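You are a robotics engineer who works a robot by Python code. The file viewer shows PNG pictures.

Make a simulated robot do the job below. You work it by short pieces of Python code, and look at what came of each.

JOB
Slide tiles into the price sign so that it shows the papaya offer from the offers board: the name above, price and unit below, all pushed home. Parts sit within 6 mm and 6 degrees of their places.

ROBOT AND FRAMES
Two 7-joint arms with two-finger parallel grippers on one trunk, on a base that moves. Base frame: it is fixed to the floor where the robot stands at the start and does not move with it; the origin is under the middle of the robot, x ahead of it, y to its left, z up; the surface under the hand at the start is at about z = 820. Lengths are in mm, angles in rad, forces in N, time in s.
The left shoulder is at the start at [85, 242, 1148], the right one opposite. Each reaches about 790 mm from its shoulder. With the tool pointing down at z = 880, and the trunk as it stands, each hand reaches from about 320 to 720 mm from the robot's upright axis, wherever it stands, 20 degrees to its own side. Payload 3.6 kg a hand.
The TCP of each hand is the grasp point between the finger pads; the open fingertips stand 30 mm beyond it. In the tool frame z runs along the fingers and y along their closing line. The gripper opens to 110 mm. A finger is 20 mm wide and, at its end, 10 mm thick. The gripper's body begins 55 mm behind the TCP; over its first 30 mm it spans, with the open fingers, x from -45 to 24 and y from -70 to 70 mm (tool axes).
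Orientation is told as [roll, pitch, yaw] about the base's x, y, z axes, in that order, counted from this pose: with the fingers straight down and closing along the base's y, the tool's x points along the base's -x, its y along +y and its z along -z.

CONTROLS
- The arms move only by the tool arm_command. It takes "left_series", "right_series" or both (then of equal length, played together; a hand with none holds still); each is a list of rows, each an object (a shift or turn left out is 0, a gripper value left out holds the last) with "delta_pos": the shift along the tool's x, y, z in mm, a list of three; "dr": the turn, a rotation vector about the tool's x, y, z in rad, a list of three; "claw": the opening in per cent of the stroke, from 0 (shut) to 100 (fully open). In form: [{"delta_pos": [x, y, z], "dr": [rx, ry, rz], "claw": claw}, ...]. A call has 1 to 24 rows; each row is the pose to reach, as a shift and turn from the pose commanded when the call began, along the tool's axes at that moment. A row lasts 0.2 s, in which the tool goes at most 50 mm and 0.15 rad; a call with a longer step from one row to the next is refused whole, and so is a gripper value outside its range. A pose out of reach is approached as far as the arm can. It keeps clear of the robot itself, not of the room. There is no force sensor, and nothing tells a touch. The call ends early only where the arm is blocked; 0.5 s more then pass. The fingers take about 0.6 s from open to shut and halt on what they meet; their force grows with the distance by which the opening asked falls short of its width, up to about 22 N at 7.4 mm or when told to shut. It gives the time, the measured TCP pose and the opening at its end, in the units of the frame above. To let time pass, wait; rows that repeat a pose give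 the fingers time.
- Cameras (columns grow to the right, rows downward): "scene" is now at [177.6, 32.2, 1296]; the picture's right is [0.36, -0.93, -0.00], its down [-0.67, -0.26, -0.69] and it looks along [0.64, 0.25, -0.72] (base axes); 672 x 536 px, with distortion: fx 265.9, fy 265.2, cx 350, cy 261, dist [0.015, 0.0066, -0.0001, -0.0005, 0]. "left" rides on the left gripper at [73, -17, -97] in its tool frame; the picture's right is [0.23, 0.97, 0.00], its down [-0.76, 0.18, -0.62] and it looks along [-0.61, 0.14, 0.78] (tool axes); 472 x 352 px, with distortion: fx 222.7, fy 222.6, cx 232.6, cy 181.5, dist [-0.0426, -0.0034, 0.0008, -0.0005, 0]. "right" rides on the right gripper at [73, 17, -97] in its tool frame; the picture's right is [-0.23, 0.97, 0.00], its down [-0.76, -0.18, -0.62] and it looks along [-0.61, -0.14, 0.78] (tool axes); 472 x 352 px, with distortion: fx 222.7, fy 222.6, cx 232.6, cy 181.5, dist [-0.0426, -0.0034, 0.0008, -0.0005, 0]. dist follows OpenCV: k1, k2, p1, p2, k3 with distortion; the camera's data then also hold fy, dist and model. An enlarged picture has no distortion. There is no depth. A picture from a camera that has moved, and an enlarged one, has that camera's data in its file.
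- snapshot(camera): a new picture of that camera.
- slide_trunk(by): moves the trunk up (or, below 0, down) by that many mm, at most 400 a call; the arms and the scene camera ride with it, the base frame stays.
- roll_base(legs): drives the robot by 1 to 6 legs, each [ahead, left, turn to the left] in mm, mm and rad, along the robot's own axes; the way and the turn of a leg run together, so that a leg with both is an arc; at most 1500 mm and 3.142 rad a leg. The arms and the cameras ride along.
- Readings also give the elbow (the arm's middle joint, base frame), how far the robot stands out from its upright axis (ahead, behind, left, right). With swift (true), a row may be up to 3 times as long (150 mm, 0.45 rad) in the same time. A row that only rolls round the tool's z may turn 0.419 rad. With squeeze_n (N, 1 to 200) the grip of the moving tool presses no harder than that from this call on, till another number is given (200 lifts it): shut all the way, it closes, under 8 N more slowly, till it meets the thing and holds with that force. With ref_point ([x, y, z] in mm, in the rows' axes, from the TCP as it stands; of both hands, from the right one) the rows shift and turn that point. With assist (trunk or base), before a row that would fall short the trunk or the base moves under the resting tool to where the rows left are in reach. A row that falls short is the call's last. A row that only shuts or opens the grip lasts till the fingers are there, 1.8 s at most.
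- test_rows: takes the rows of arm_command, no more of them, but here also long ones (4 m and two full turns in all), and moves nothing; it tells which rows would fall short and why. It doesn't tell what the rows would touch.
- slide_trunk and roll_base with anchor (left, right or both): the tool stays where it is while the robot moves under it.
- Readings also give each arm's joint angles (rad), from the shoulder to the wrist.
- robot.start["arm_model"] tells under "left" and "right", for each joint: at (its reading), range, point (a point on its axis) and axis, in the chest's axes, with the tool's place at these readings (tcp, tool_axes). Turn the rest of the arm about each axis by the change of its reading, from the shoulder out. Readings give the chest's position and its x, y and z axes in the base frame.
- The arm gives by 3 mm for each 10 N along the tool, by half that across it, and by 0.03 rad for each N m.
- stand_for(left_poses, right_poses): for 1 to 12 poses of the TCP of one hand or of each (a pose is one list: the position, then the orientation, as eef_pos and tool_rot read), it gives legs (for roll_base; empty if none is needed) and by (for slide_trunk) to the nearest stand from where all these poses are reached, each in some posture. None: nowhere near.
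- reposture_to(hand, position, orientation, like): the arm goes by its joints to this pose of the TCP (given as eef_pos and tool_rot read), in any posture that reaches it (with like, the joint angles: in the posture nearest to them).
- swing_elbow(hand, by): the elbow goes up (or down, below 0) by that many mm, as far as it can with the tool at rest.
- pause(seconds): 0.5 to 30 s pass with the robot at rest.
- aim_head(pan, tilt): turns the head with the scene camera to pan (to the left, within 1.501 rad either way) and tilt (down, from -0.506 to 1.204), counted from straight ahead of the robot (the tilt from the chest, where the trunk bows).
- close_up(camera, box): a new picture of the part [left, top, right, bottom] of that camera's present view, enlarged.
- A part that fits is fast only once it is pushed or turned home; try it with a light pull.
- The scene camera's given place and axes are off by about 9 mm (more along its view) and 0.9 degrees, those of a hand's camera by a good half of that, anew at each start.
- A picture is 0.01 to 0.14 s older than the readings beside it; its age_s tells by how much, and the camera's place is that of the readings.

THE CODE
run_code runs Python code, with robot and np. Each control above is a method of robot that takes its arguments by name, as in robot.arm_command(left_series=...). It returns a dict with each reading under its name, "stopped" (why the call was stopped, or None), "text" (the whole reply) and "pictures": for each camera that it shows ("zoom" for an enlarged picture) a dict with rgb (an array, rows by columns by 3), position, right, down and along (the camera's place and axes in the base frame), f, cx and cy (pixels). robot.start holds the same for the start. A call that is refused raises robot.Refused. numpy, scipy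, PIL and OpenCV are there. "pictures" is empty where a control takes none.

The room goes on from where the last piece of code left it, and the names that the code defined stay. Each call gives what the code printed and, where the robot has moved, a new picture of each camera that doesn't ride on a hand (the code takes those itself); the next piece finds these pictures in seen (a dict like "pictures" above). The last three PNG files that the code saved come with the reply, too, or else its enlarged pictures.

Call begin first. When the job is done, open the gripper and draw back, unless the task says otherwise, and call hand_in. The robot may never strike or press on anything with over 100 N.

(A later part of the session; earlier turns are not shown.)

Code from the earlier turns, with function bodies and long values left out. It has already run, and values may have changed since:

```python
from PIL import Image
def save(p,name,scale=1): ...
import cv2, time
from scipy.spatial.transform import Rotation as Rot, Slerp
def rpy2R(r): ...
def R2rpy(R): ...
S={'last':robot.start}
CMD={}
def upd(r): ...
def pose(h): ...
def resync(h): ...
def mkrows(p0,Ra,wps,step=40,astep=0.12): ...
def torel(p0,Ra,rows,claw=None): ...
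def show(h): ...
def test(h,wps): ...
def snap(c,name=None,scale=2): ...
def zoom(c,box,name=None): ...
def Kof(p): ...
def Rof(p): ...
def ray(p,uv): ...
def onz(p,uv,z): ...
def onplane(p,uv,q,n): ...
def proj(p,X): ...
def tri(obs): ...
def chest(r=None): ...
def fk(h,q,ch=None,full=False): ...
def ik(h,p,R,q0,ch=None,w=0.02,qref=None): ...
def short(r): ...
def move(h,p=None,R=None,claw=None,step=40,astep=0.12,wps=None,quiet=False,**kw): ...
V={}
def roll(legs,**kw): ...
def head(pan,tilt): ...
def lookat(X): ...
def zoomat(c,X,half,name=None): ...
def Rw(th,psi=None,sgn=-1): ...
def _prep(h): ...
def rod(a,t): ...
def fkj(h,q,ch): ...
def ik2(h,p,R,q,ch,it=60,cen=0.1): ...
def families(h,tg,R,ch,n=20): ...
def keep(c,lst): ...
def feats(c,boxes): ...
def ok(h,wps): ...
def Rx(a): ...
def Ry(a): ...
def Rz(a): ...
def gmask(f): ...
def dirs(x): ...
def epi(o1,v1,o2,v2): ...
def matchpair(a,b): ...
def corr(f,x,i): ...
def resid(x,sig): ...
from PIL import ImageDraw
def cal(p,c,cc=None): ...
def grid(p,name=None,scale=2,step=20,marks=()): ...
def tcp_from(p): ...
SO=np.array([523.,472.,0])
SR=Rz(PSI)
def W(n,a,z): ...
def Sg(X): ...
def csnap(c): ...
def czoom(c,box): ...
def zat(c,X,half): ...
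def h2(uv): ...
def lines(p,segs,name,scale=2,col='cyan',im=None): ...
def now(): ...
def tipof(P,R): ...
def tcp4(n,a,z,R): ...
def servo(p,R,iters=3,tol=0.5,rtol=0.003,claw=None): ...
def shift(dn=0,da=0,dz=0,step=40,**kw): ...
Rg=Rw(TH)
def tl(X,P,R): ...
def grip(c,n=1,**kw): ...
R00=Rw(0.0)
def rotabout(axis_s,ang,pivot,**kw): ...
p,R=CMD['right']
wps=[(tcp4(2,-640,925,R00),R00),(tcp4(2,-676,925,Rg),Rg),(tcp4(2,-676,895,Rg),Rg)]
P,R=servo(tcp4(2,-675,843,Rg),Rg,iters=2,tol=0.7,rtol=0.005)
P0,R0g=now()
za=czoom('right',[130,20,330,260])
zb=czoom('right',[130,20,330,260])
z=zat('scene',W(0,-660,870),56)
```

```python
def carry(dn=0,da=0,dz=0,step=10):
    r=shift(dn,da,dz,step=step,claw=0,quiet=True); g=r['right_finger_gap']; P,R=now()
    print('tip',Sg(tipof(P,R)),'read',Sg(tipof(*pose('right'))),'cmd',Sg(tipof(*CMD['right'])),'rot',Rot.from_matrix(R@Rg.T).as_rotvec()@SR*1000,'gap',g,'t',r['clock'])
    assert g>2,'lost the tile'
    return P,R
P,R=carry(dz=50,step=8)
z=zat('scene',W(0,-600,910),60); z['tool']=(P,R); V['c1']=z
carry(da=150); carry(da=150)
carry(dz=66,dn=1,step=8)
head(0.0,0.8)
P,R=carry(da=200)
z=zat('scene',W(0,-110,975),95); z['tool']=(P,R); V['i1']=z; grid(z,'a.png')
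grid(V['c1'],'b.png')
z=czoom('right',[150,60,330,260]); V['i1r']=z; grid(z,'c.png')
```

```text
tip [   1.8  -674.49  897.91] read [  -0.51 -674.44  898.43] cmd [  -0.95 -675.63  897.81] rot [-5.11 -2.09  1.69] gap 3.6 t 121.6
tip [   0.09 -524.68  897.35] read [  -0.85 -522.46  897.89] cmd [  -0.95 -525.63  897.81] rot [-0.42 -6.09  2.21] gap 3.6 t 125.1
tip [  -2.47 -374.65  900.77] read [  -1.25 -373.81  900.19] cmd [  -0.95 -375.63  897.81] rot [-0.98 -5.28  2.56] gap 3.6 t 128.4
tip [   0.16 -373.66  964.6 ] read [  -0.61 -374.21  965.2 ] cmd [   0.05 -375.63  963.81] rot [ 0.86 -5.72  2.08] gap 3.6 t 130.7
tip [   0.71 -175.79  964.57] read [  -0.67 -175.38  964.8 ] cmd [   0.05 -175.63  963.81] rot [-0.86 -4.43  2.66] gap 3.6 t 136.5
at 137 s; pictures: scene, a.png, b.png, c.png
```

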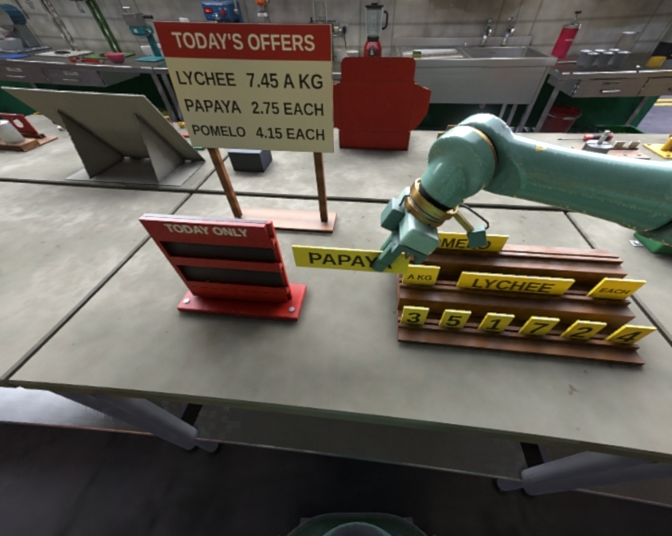

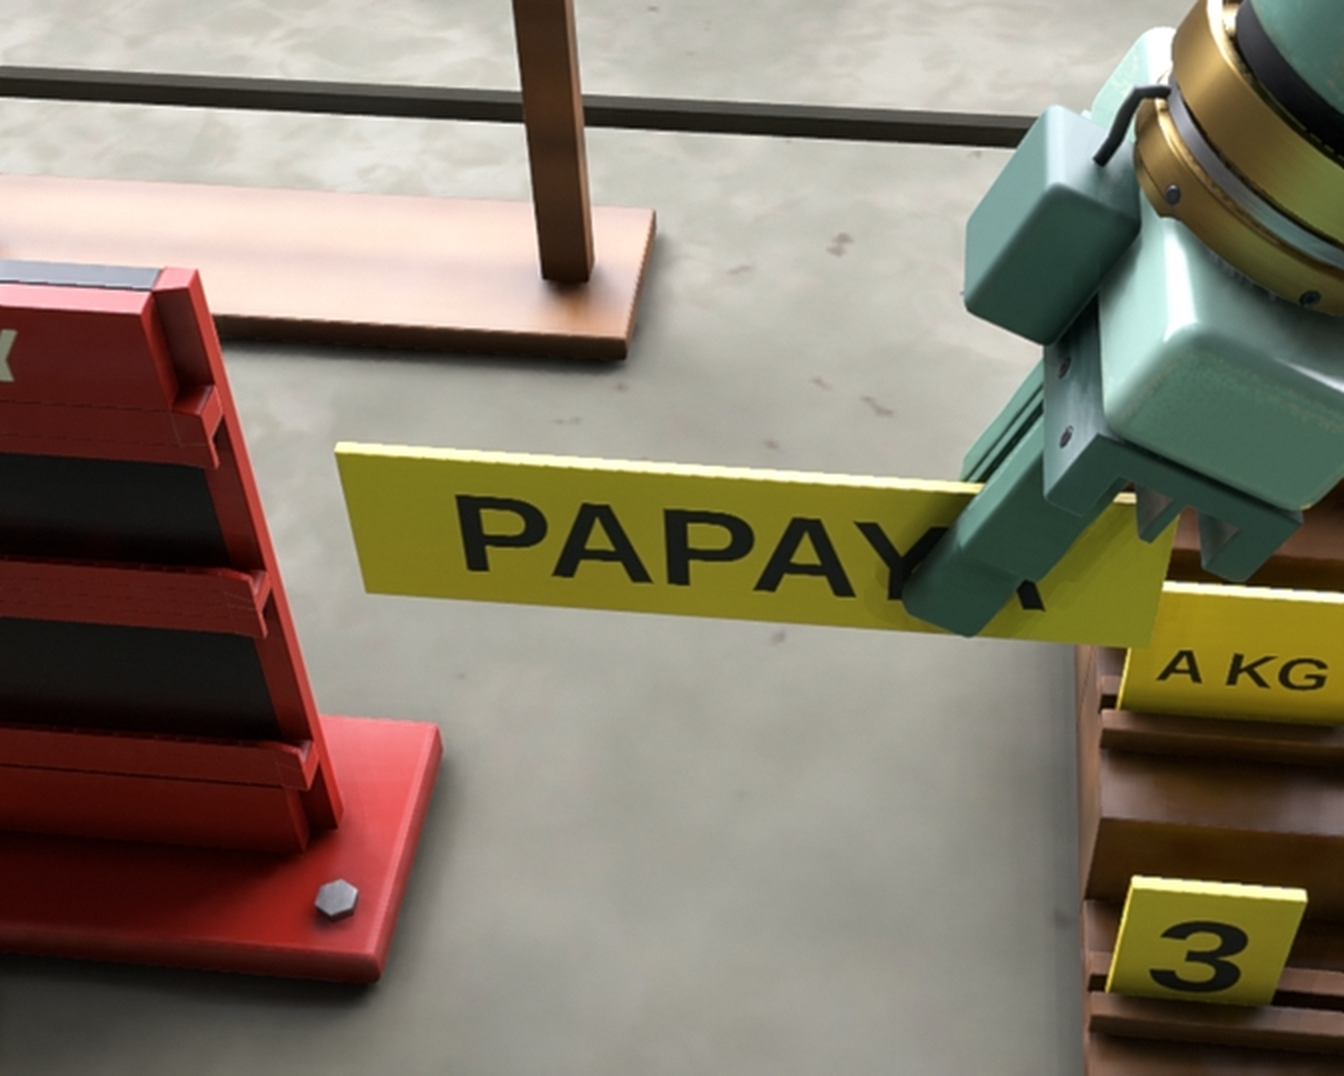

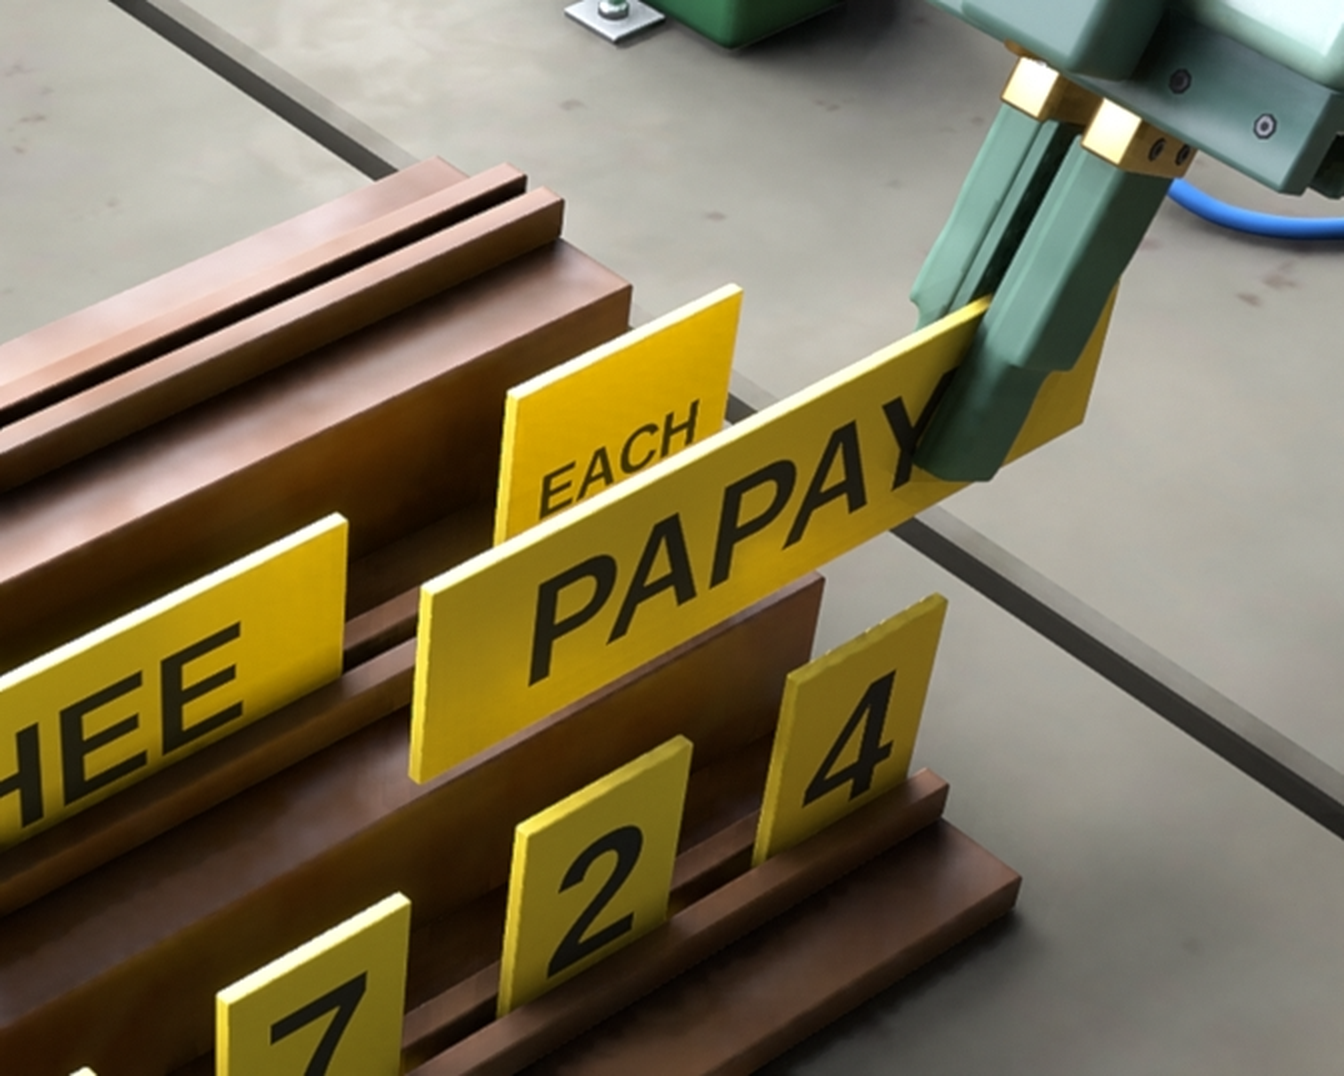

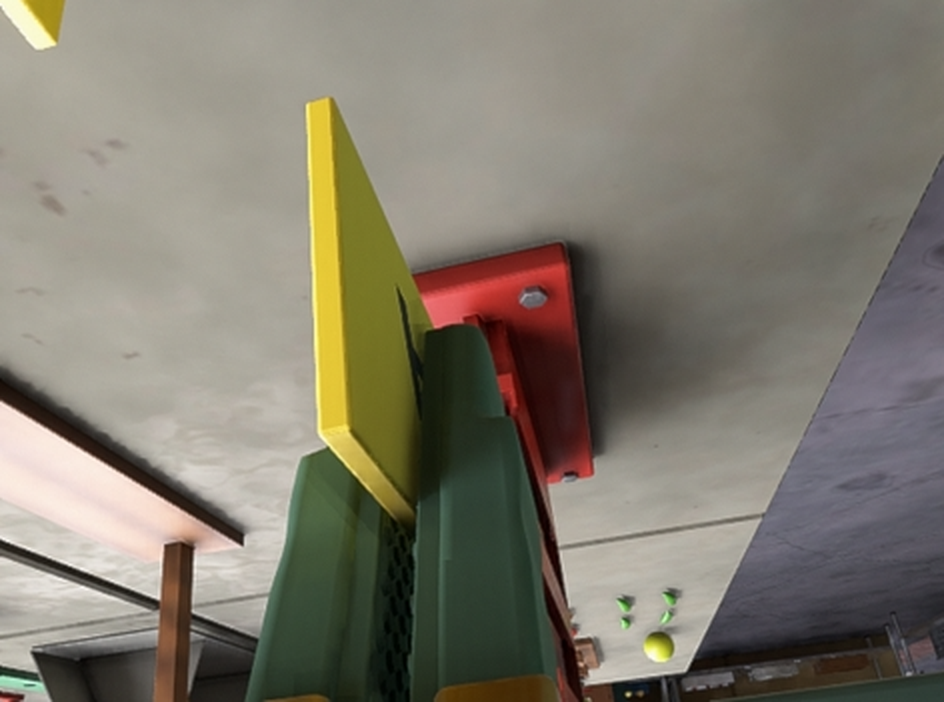

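```python
for nm,uv in [('TLf',(335,453)),('BLf',(366,592)),('BRf',(1149,646))]: print(nm,Sg(onplane(V['i1'],h2(uv),W(-0.7,0,0),SR[:,0])))
for nm,uv in [('lipU_top 993.6',(213,467)),('lipU_bot 954.8',(249,581)),('railT 1010.4',(198,414)),('lipL_top 932.8',(262,638))]: print(nm,Sg(onplane(V['i1'],h2(uv),W(-4.8,0,0),SR[:,0])))
P,R=carry(dn=0.7,da=26,dz=1.5,step=6)
z=zat('scene',W(0,-5,975),56); V['i2']=z
def crop(p,X,half,scale,name=None,marks=()):
    u,v=proj(p,X)[0]; u0=int(round(u-half)); v0=int(round(v-half*0.8)); w=2*half; h=int(1.6*half)
    im=Image.fromarray(p['rgb'].astype('uint8')).crop((u0,v0,u0+w,v0+h)); q=dict(p); q['rgb']=np.array(im); q['cx']=p['cx']-u0; q['cy']=p['cy']-v0
    grid(q,name,scale,marks=[(proj(q,Xs),c) for Xs,c in marks]); return q
MU=[W(6.3,1,946.5),W(-3,1,946.5),W(6.3,1,1001.5),W(-3,1,1001.5),W(-4.8,1,993.6),W(-4.8,1,954.8)]
V['i2c']=crop(z,W(0,-5,975),140,4,'a.png',marks=[(MU,'cyan')])
```

```text
TLf [ -0.7  -28.41 997.31]
BLf [ -0.7  -28.41 948.48]
BRf [  -0.7  -228.92  949.32]
lipU_top 993.6 [ -4.8    1.23 993.88]
lipU_bot 954.8 [ -4.8    0.38 954.  ]
railT 1010.4 [  -4.8     1.17 1010.9 ]
lipL_top 932.8 [ -4.8    1.3  931.97]
tip [   0.58 -150.63  966.39] read [   0.56 -149.84  966.9 ] cmd [   0.75 -149.63  965.31] rot [ 0.17 -4.37  1.73] gap 3.6 t 137.9
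at 138 s; pictures: scene, a.png
```

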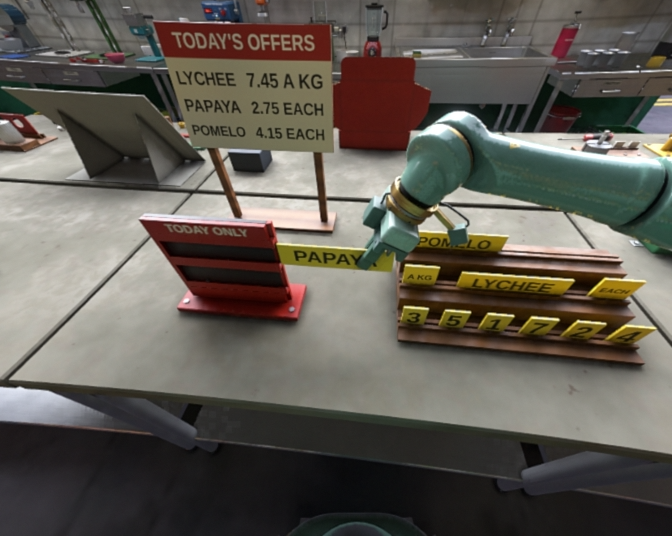

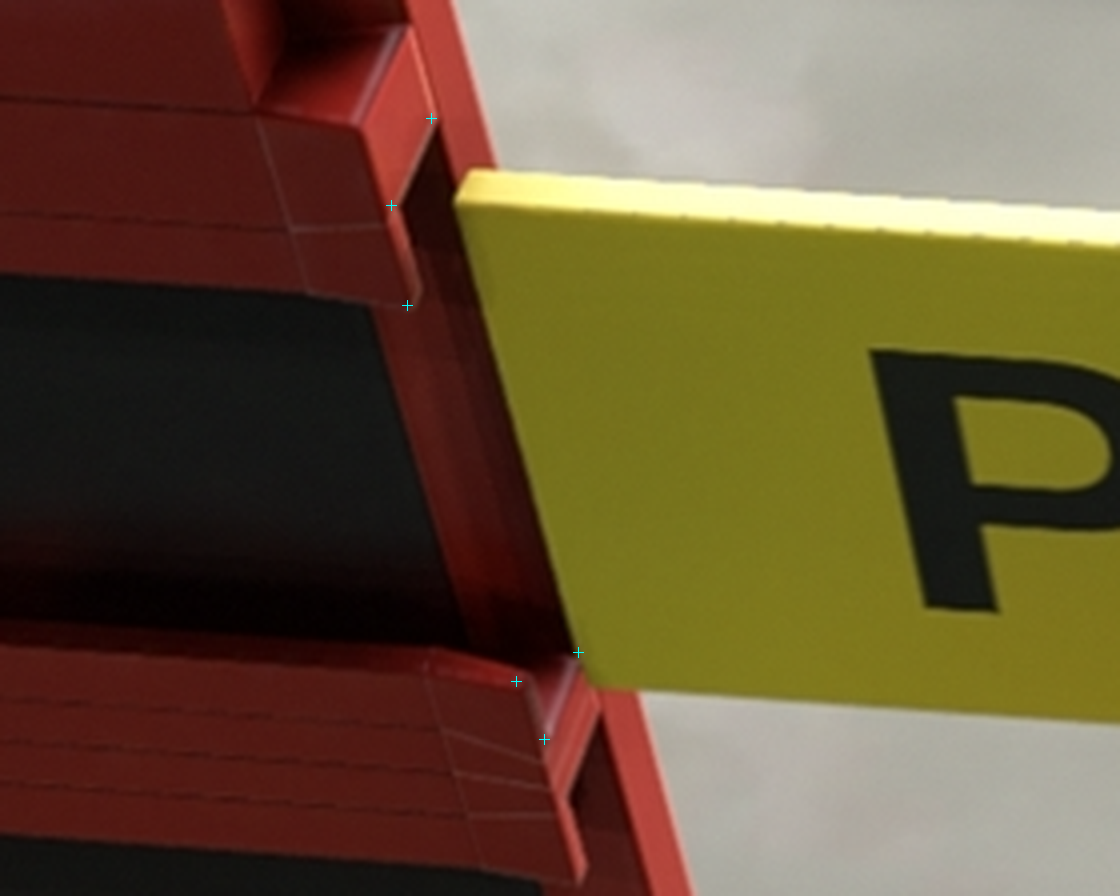

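```python
def h4(uv): return ((uv[0]+.5)/4-.5,(uv[1]+.5)/4-.5)
for nm,uv in [('TLf',(457,205)),('BLf',(590,686))]: print(nm,Sg(onplane(V['i2c'],h4(uv),W(0,0,0),SR[:,0])))
for nm,uv,n in [('ceil back 1001.5',(437,119),6.3),('floor front 946.5',(549,738),-3),('lip top 993.6',(411,309),-4.8)]: print(nm,Sg(onplane(V['i2c'],h4(uv),W(n,0,0),SR[:,0])))
P,R=carry(dn=0.3,da=22,dz=0,step=2.5)
z=zat('scene',W(0,-50,975),70); grid(z,'a.png')
z=czoom('right',[150,60,330,260]); grid(z,'c.png')
```

```text
TLf [ -0.    -2.31 999.15]
BLf [ -0.    -2.33 949.66]
ceil back 1001.5 [   6.3     0.58 1001.49]
floor front 946.5 [ -3.     0.6  946.73]
lip top 993.6 [ -4.8    0.84 993.25]
tip [   2.33 -127.27  966.68] read [   2.96 -125.66  966.22] cmd [   1.05 -127.63  965.31] rot [-4.27 -5.95  0.04] gap 3.6 t 140.1
at 140 s; pictures: scene, a.png, c.png
```

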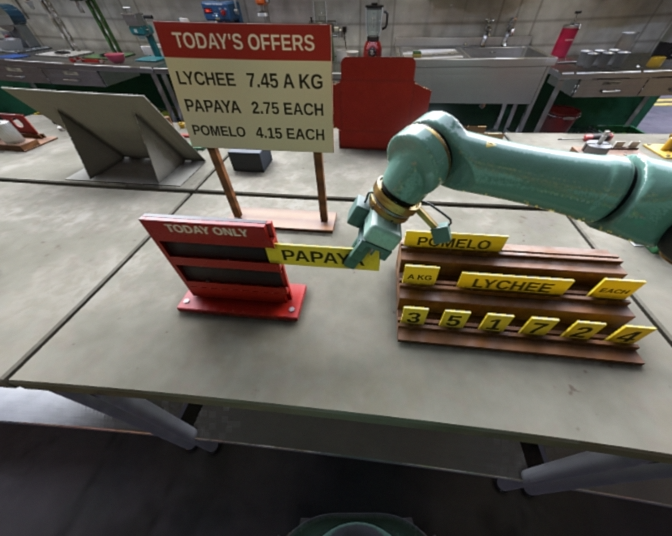

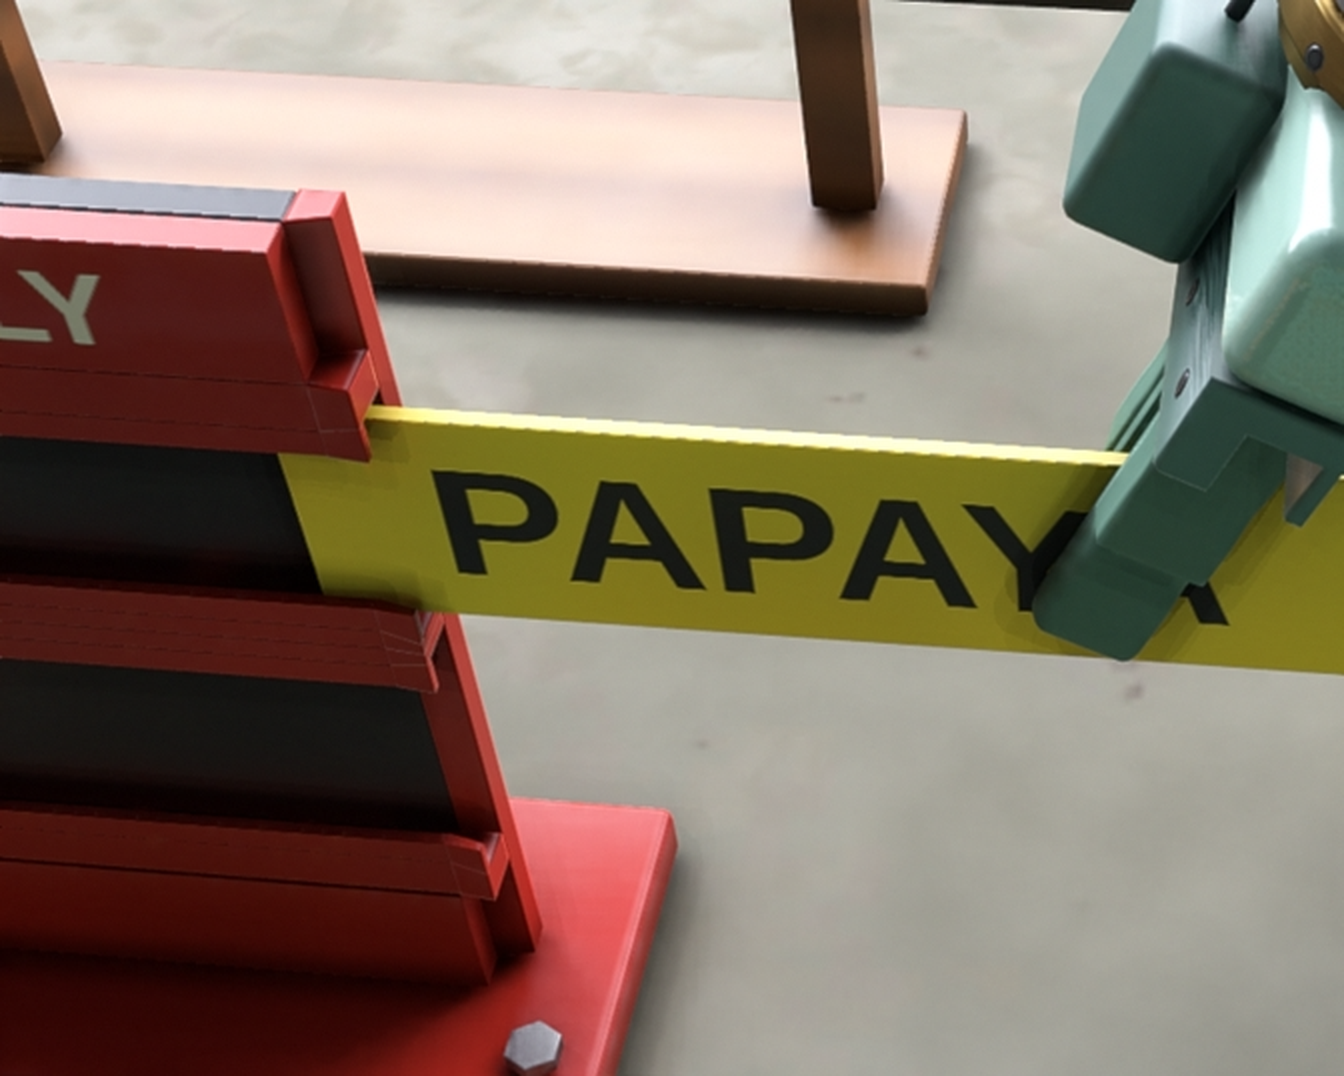

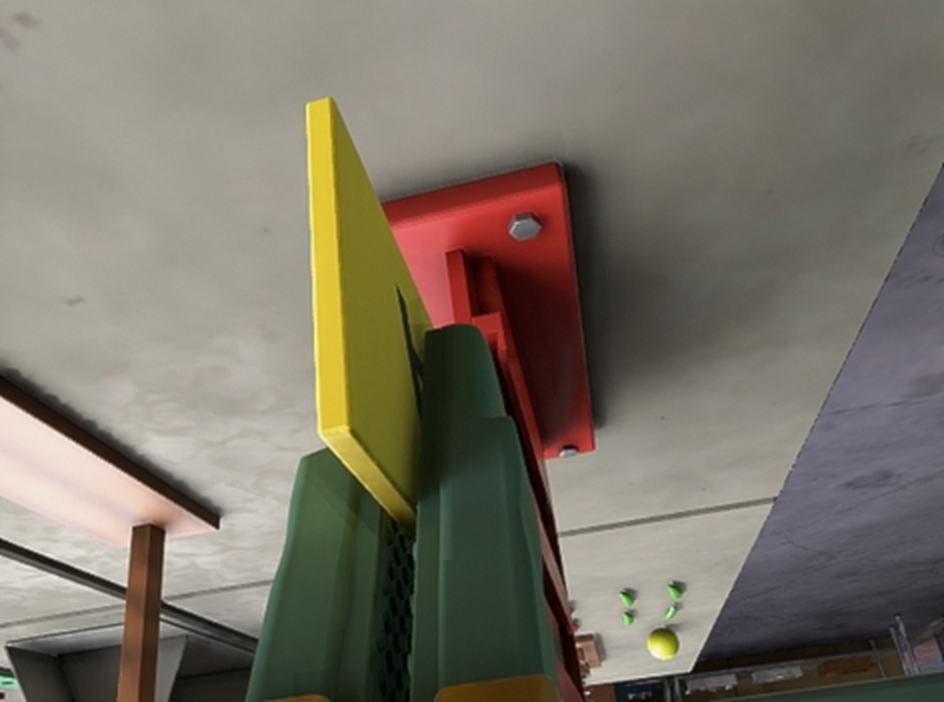

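```python
carry(da=50,dz=-0.4,step=5)
za=czoom('right',[150,60,330,260])
carry(da=59,step=5)
z=zat('scene',W(0,30,975),80); V['i3']=z; grid(z,'a.png')
zb=czoom('right',[150,60,330,260]); Image.fromarray(np.hstack([np.array(grid(za)),np.array(grid(zb))])).save('b.png')
```

```text
tip [  2.68 -77.11 965.91] read [  1.9  -76.75 966.31] cmd [  1.05 -77.63 964.91] rot [-4.01 -0.07  0.94] gap 3.6 t 142.8
tip [  1.8  -17.97 965.96] read [  1.72 -17.88 966.21] cmd [  1.05 -18.63 964.91] rot [ 0.69  1.02 -0.79] gap 3.6 t 146.0
at 146 s; pictures: scene, a.png, b.png
```

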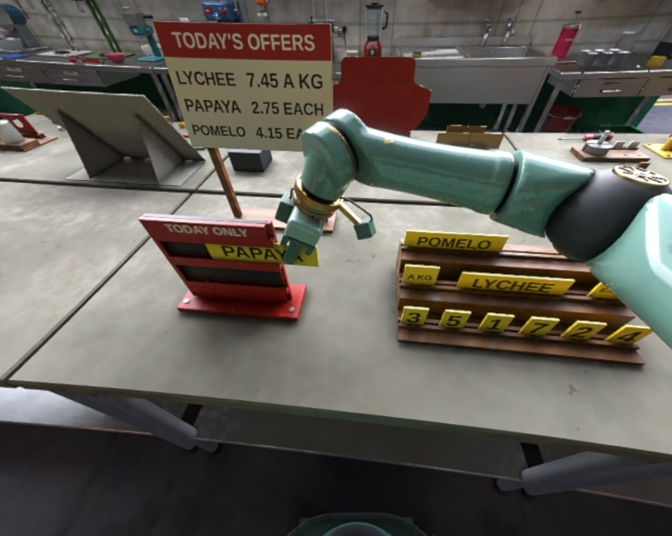

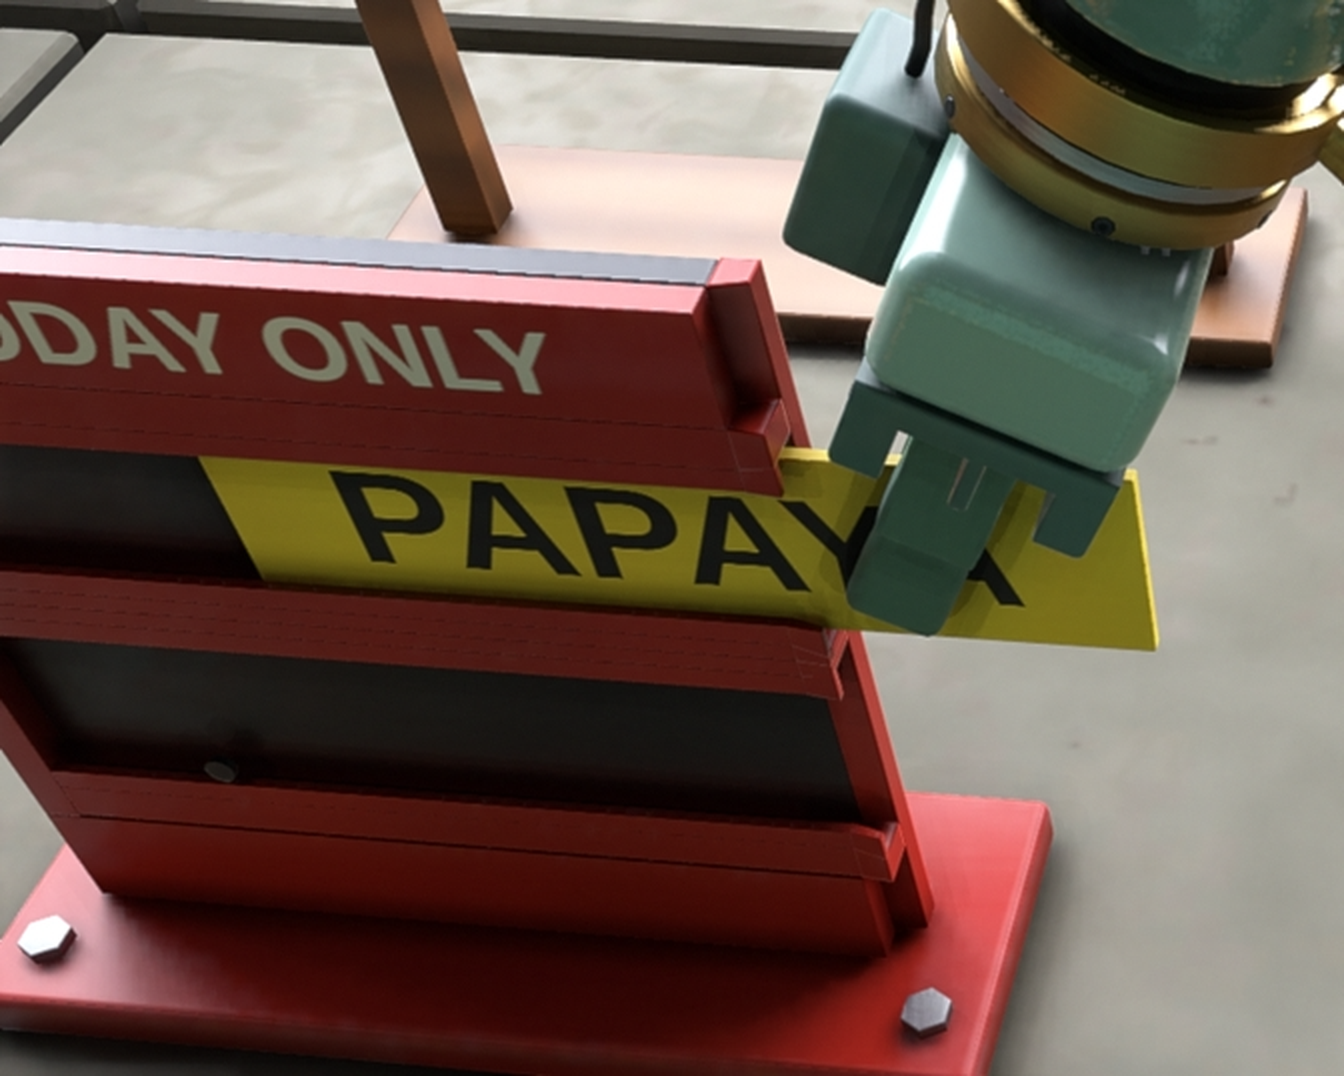

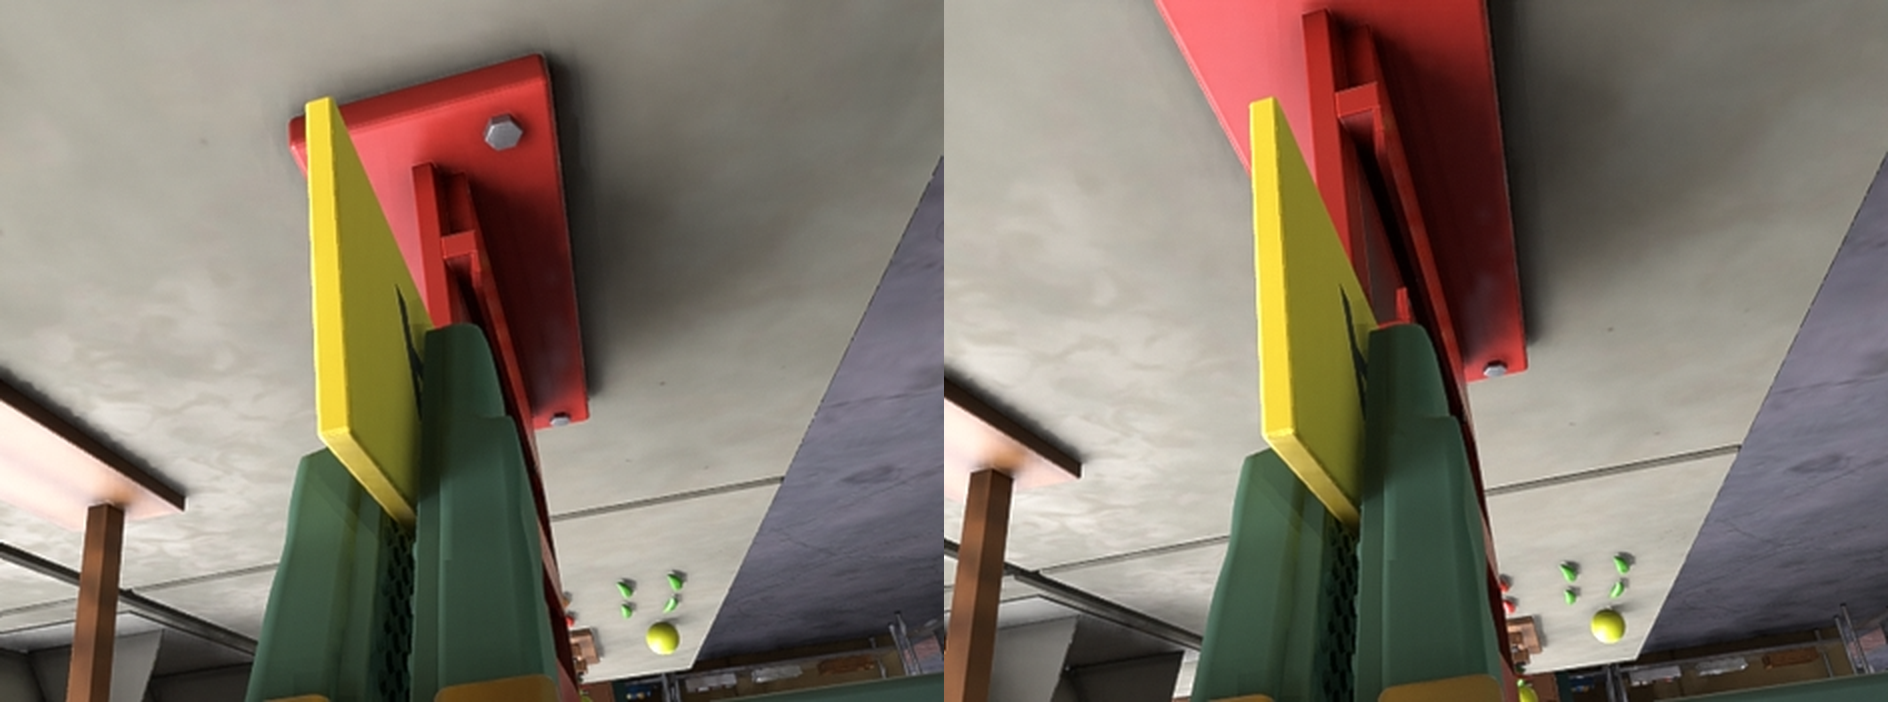

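```python
def state(Rref=None):
    P,R=now(); Rref=CMD['right'][1] if Rref is None else Rref
    print('tip cam',Sg(tipof(P,R)),'read',Sg(tipof(*pose('right'))),'cmd',Sg(tipof(*CMD['right'])),'rot',Rot.from_matrix(R@Rref.T).as_rotvec()@SR*1000,'gap',S['last']['right_finger_gap'],'t',S['last']['clock'])
    return P,R
def goto(n,a,z,R,step=15,**kw):
    move('right',tcp4(n,a,z,R),R,step=step,quiet=True,**kw); return state(R)
print(Rot.from_matrix(CMD['right'][1]@Rg.T).as_rotvec()@SR*1000)
grip(24,3)
shift(da=-80,step=15)
Rp=Rw(0.8)
assert ok('right',[(tcp4(18,-95,964,Rp),Rp),(tcp4(16,4,964,Rp),Rp)])
goto(18.5,-92,964,Rp,astep=0.08)
z=zat('scene',W(0,-40,975),70); V['i4']=z; grid(z,'a.png')
z=czoom('right',[150,90,290,250]); V['i4r']=z; V['i4r']['tool']=now(); grid(z,'b.png')
```

```text
[-2.82 -2.39  0.11]
right [521.7, 441.0, 995.8] [0.002, -0.45, 1.473] gap 26.3 t 147.0 stopped None
right [511.8, 360.9, 994.4] [0.002, -0.45, 1.473] gap 26.3 t 148.7 stopped None
tip cam [ 19.05 -92.5  966.06] read [ 18.74 -90.51 965.38] cmd [ 18.5 -92.  964. ] rot [-0.97 -0.86  1.44] gap 26.3 t 150.0
at 150 s; pictures: scene, a.png, b.png
```

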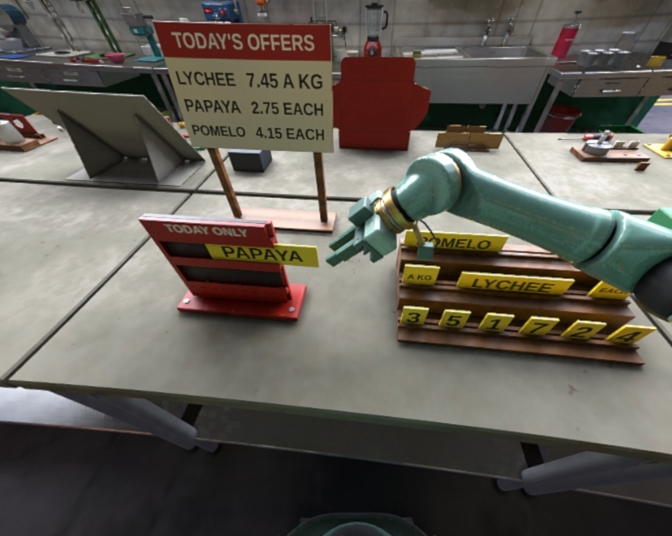

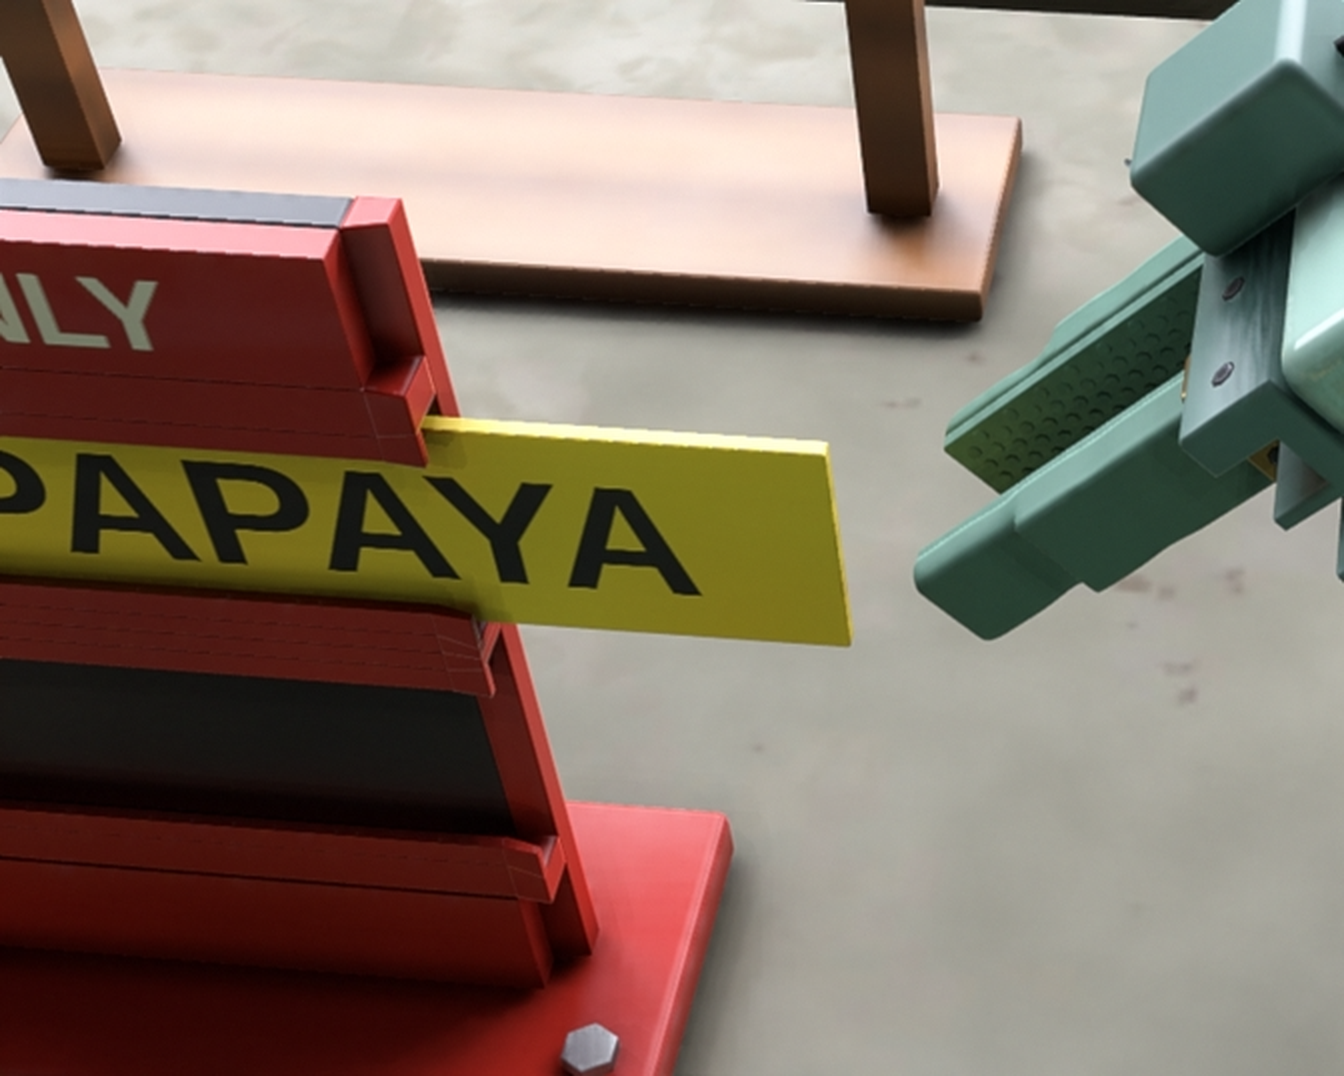

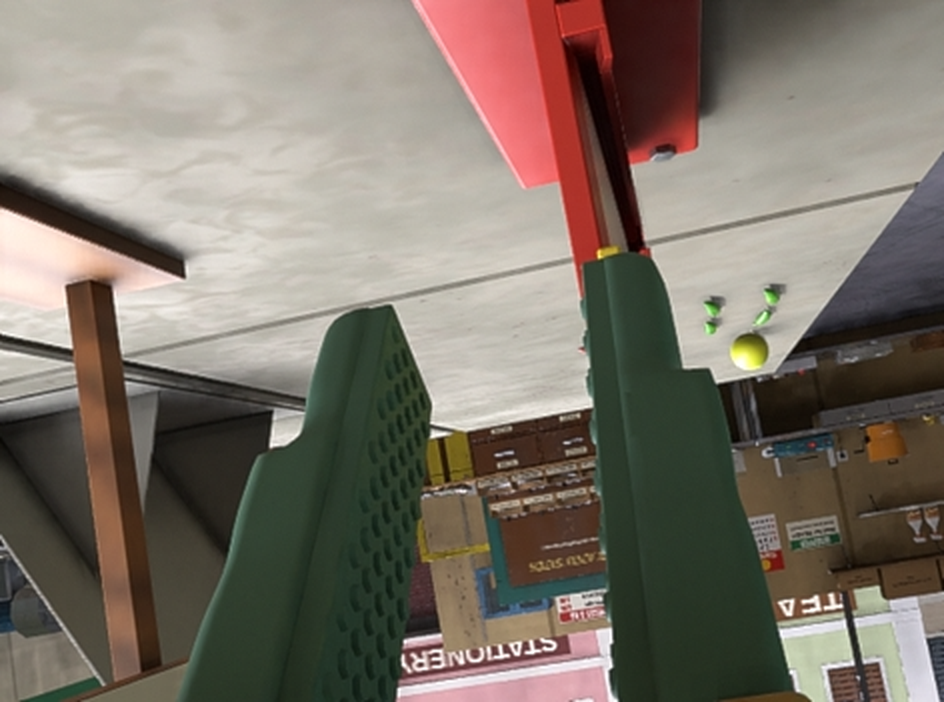

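```python
goto(18.3,-80,963,Rp,step=6)
goto(17.5,-14,963,Rp,step=6)
goto(15.8,-11,963,Rp,step=3)
z=zat('scene',W(0,10,975),56); V['i5']=z; grid(z,'a.png')
z=czoom('right',[190,100,290,200]); V['i5r']=z; V['i5r']['tool']=now(); grid(z,'b.png')
```

```text
tip cam [ 19.45 -80.74 965.75] read [ 16.68 -79.7  965.93] cmd [ 18.3 -80.  963. ] rot [-0.97 -0.02  0.18] gap 26.3 t 150.9
tip cam [ 17.91 -14.12 963.09] read [ 16.55 -12.3  965.33] cmd [ 17.5 -14.  963. ] rot [-0.79 -1.32  1.83] gap 26.3 t 153.9
tip cam [ 15.22 -10.05 964.15] read [ 15.44  -9.09 965.43] cmd [ 15.8 -11.  963. ] rot [-3.1  -0.33  1.43] gap 26.3 t 154.5
at 155 s; pictures: scene, a.png, b.png
```

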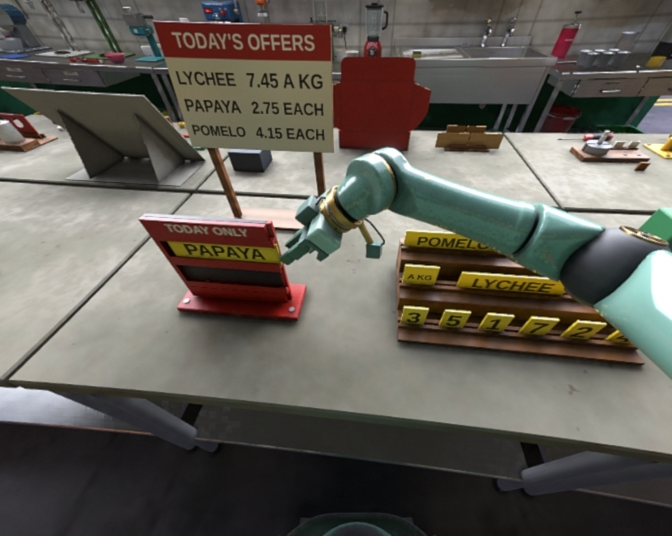

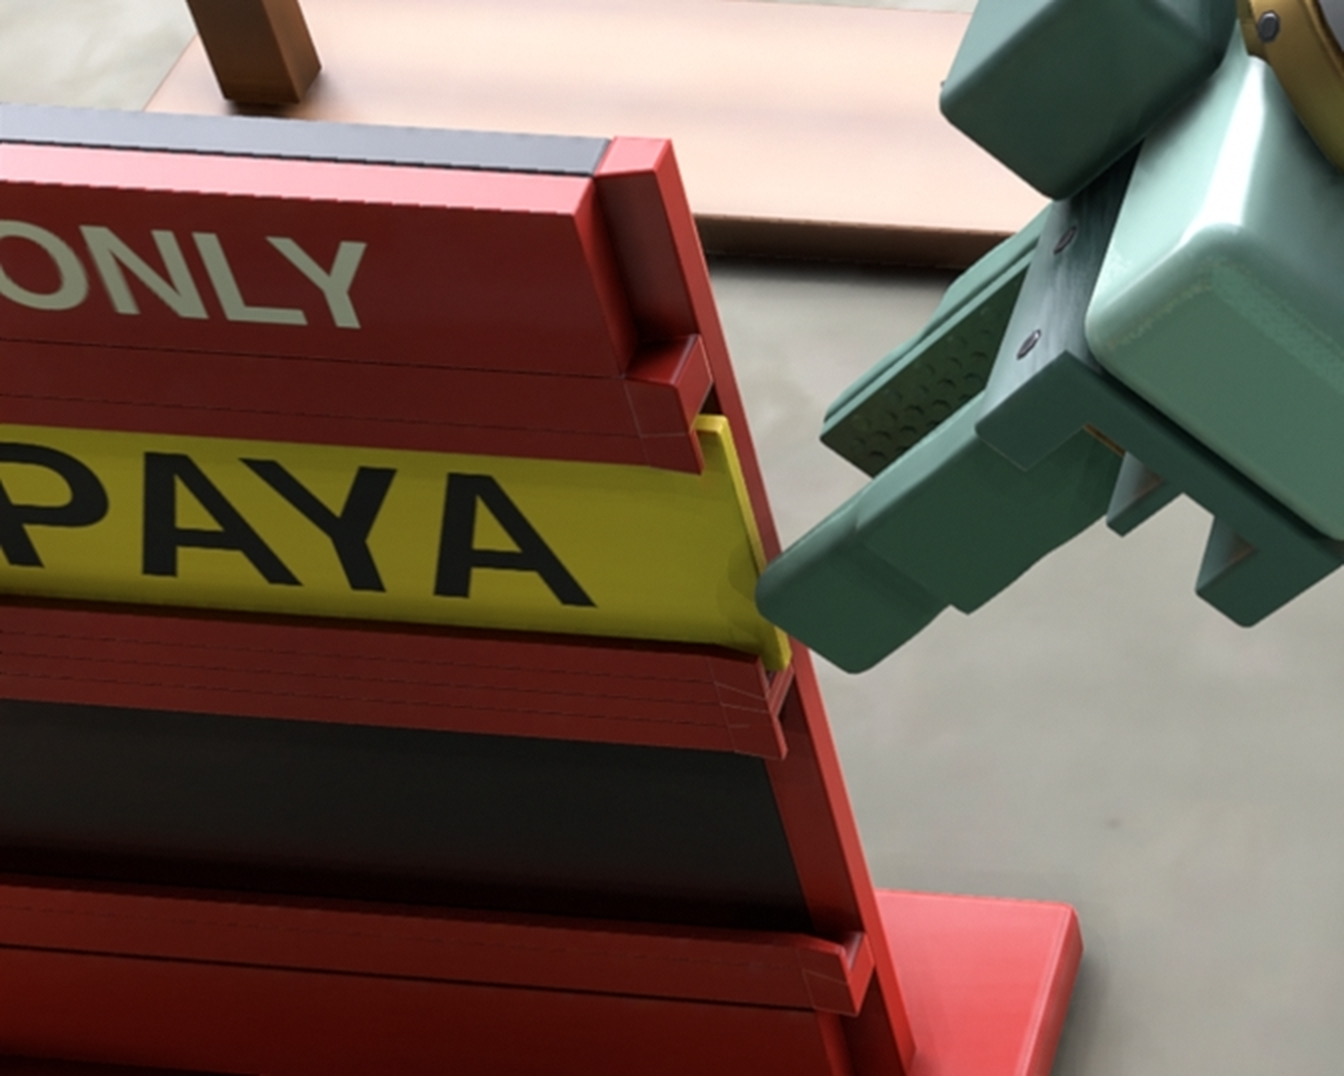

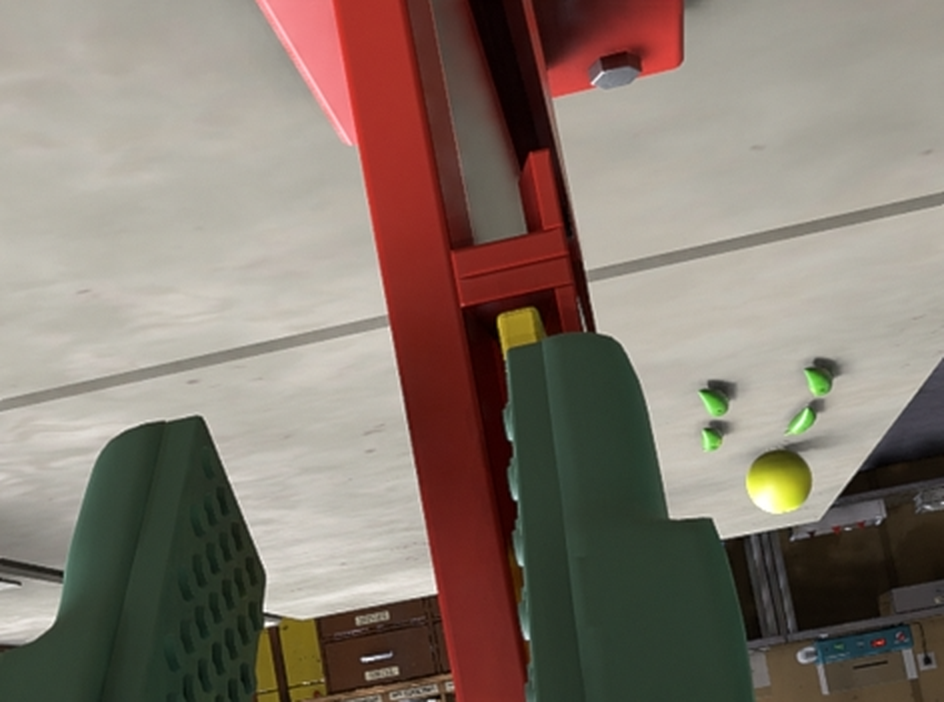

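```python
def rectify(p,a0=-40,a1=235,z0=860,z1=1015,n=0,s=5):
    A,Z=np.meshgrid(np.arange(a1,a0,-1/s),np.arange(z1,z0,-1/s))
    X=SO+np.stack([np.full(A.size,n),A.ravel(),Z.ravel()],1)@SR.T
    Xc=(X-p['position'])@Rof(p); u=(Xc[:,0]/Xc[:,2]*p['f']+p['cx']).reshape(A.shape); v=(Xc[:,1]/Xc[:,2]*p['f']+p['cy']).reshape(A.shape)
    return cv2.remap(p['rgb'].astype('uint8'),u.astype('f4'),v.astype('f4'),cv2.INTER_CUBIC)
def signview(name=None,half=72):
    z=zat('scene',W(0,100,945),half); im=Image.fromarray(rectify(z)); d=ImageDraw.Draw(im)
    for a in range(-40,235,10):
        u=(235-a)*5; d.line([u,0,u,12],fill='white'); d.text((u+2,12),str(a),fill='white')
    if name: im.save(name)
    return im
def yellow_ext(im,z):
    r=np.array(im).astype(float)[int((1015-z)*5)-3:int((1015-z)*5)+4].mean(0); m=(r[:,1]>0.72*r[:,0])&(r[:,2]<0.5*r[:,1])&(r[:,1]>45)
    i=np.where(m)[0]; return (round(235-i.min()/5,1),round(235-i.max()/5,1)) if len(i) else None
for a in (-3,-1,0.5,2):
    goto(15.8,a,963,Rp,step=2); im=signview('a.png'); print(a,yellow_ext(im,987))
```

```text
tip cam [ 14.66  -3.23 966.96] read [ 14.21  -1.67 964.83] cmd [ 15.8  -3.  963. ] rot [-1.63 -0.12  1.33] gap 26.3 t 156.0
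-3 (np.float64(206.2), np.float64(4.2))
tip cam [ 15.85  -0.14 964.47] read [ 15.06  -0.09 966.43] cmd [ 15.8  -1.  963. ] rot [-2.84  0.43  1.33] gap 26.3 t 156.5
-1 (np.float64(208.0), np.float64(6.4))
tip cam [ 16.29   1.41 963.93] read [ 16.5    1.66 965.03] cmd [ 15.8   0.5 963. ] rot [-1.74  0.25  0.06] gap 26.3 t 157.0
0.5 (np.float64(209.2), np.float64(8.2))
tip cam [ 15.92   1.54 964.12] read [ 16.08   1.82 965.23] cmd [ 15.8   2.  963. ] rot [-2.58  0.16 -0.27] gap 26.3 t 157.4
2 (np.float64(209.0), np.float64(8.0))
at 157 s; pictures: scene, a.png
```

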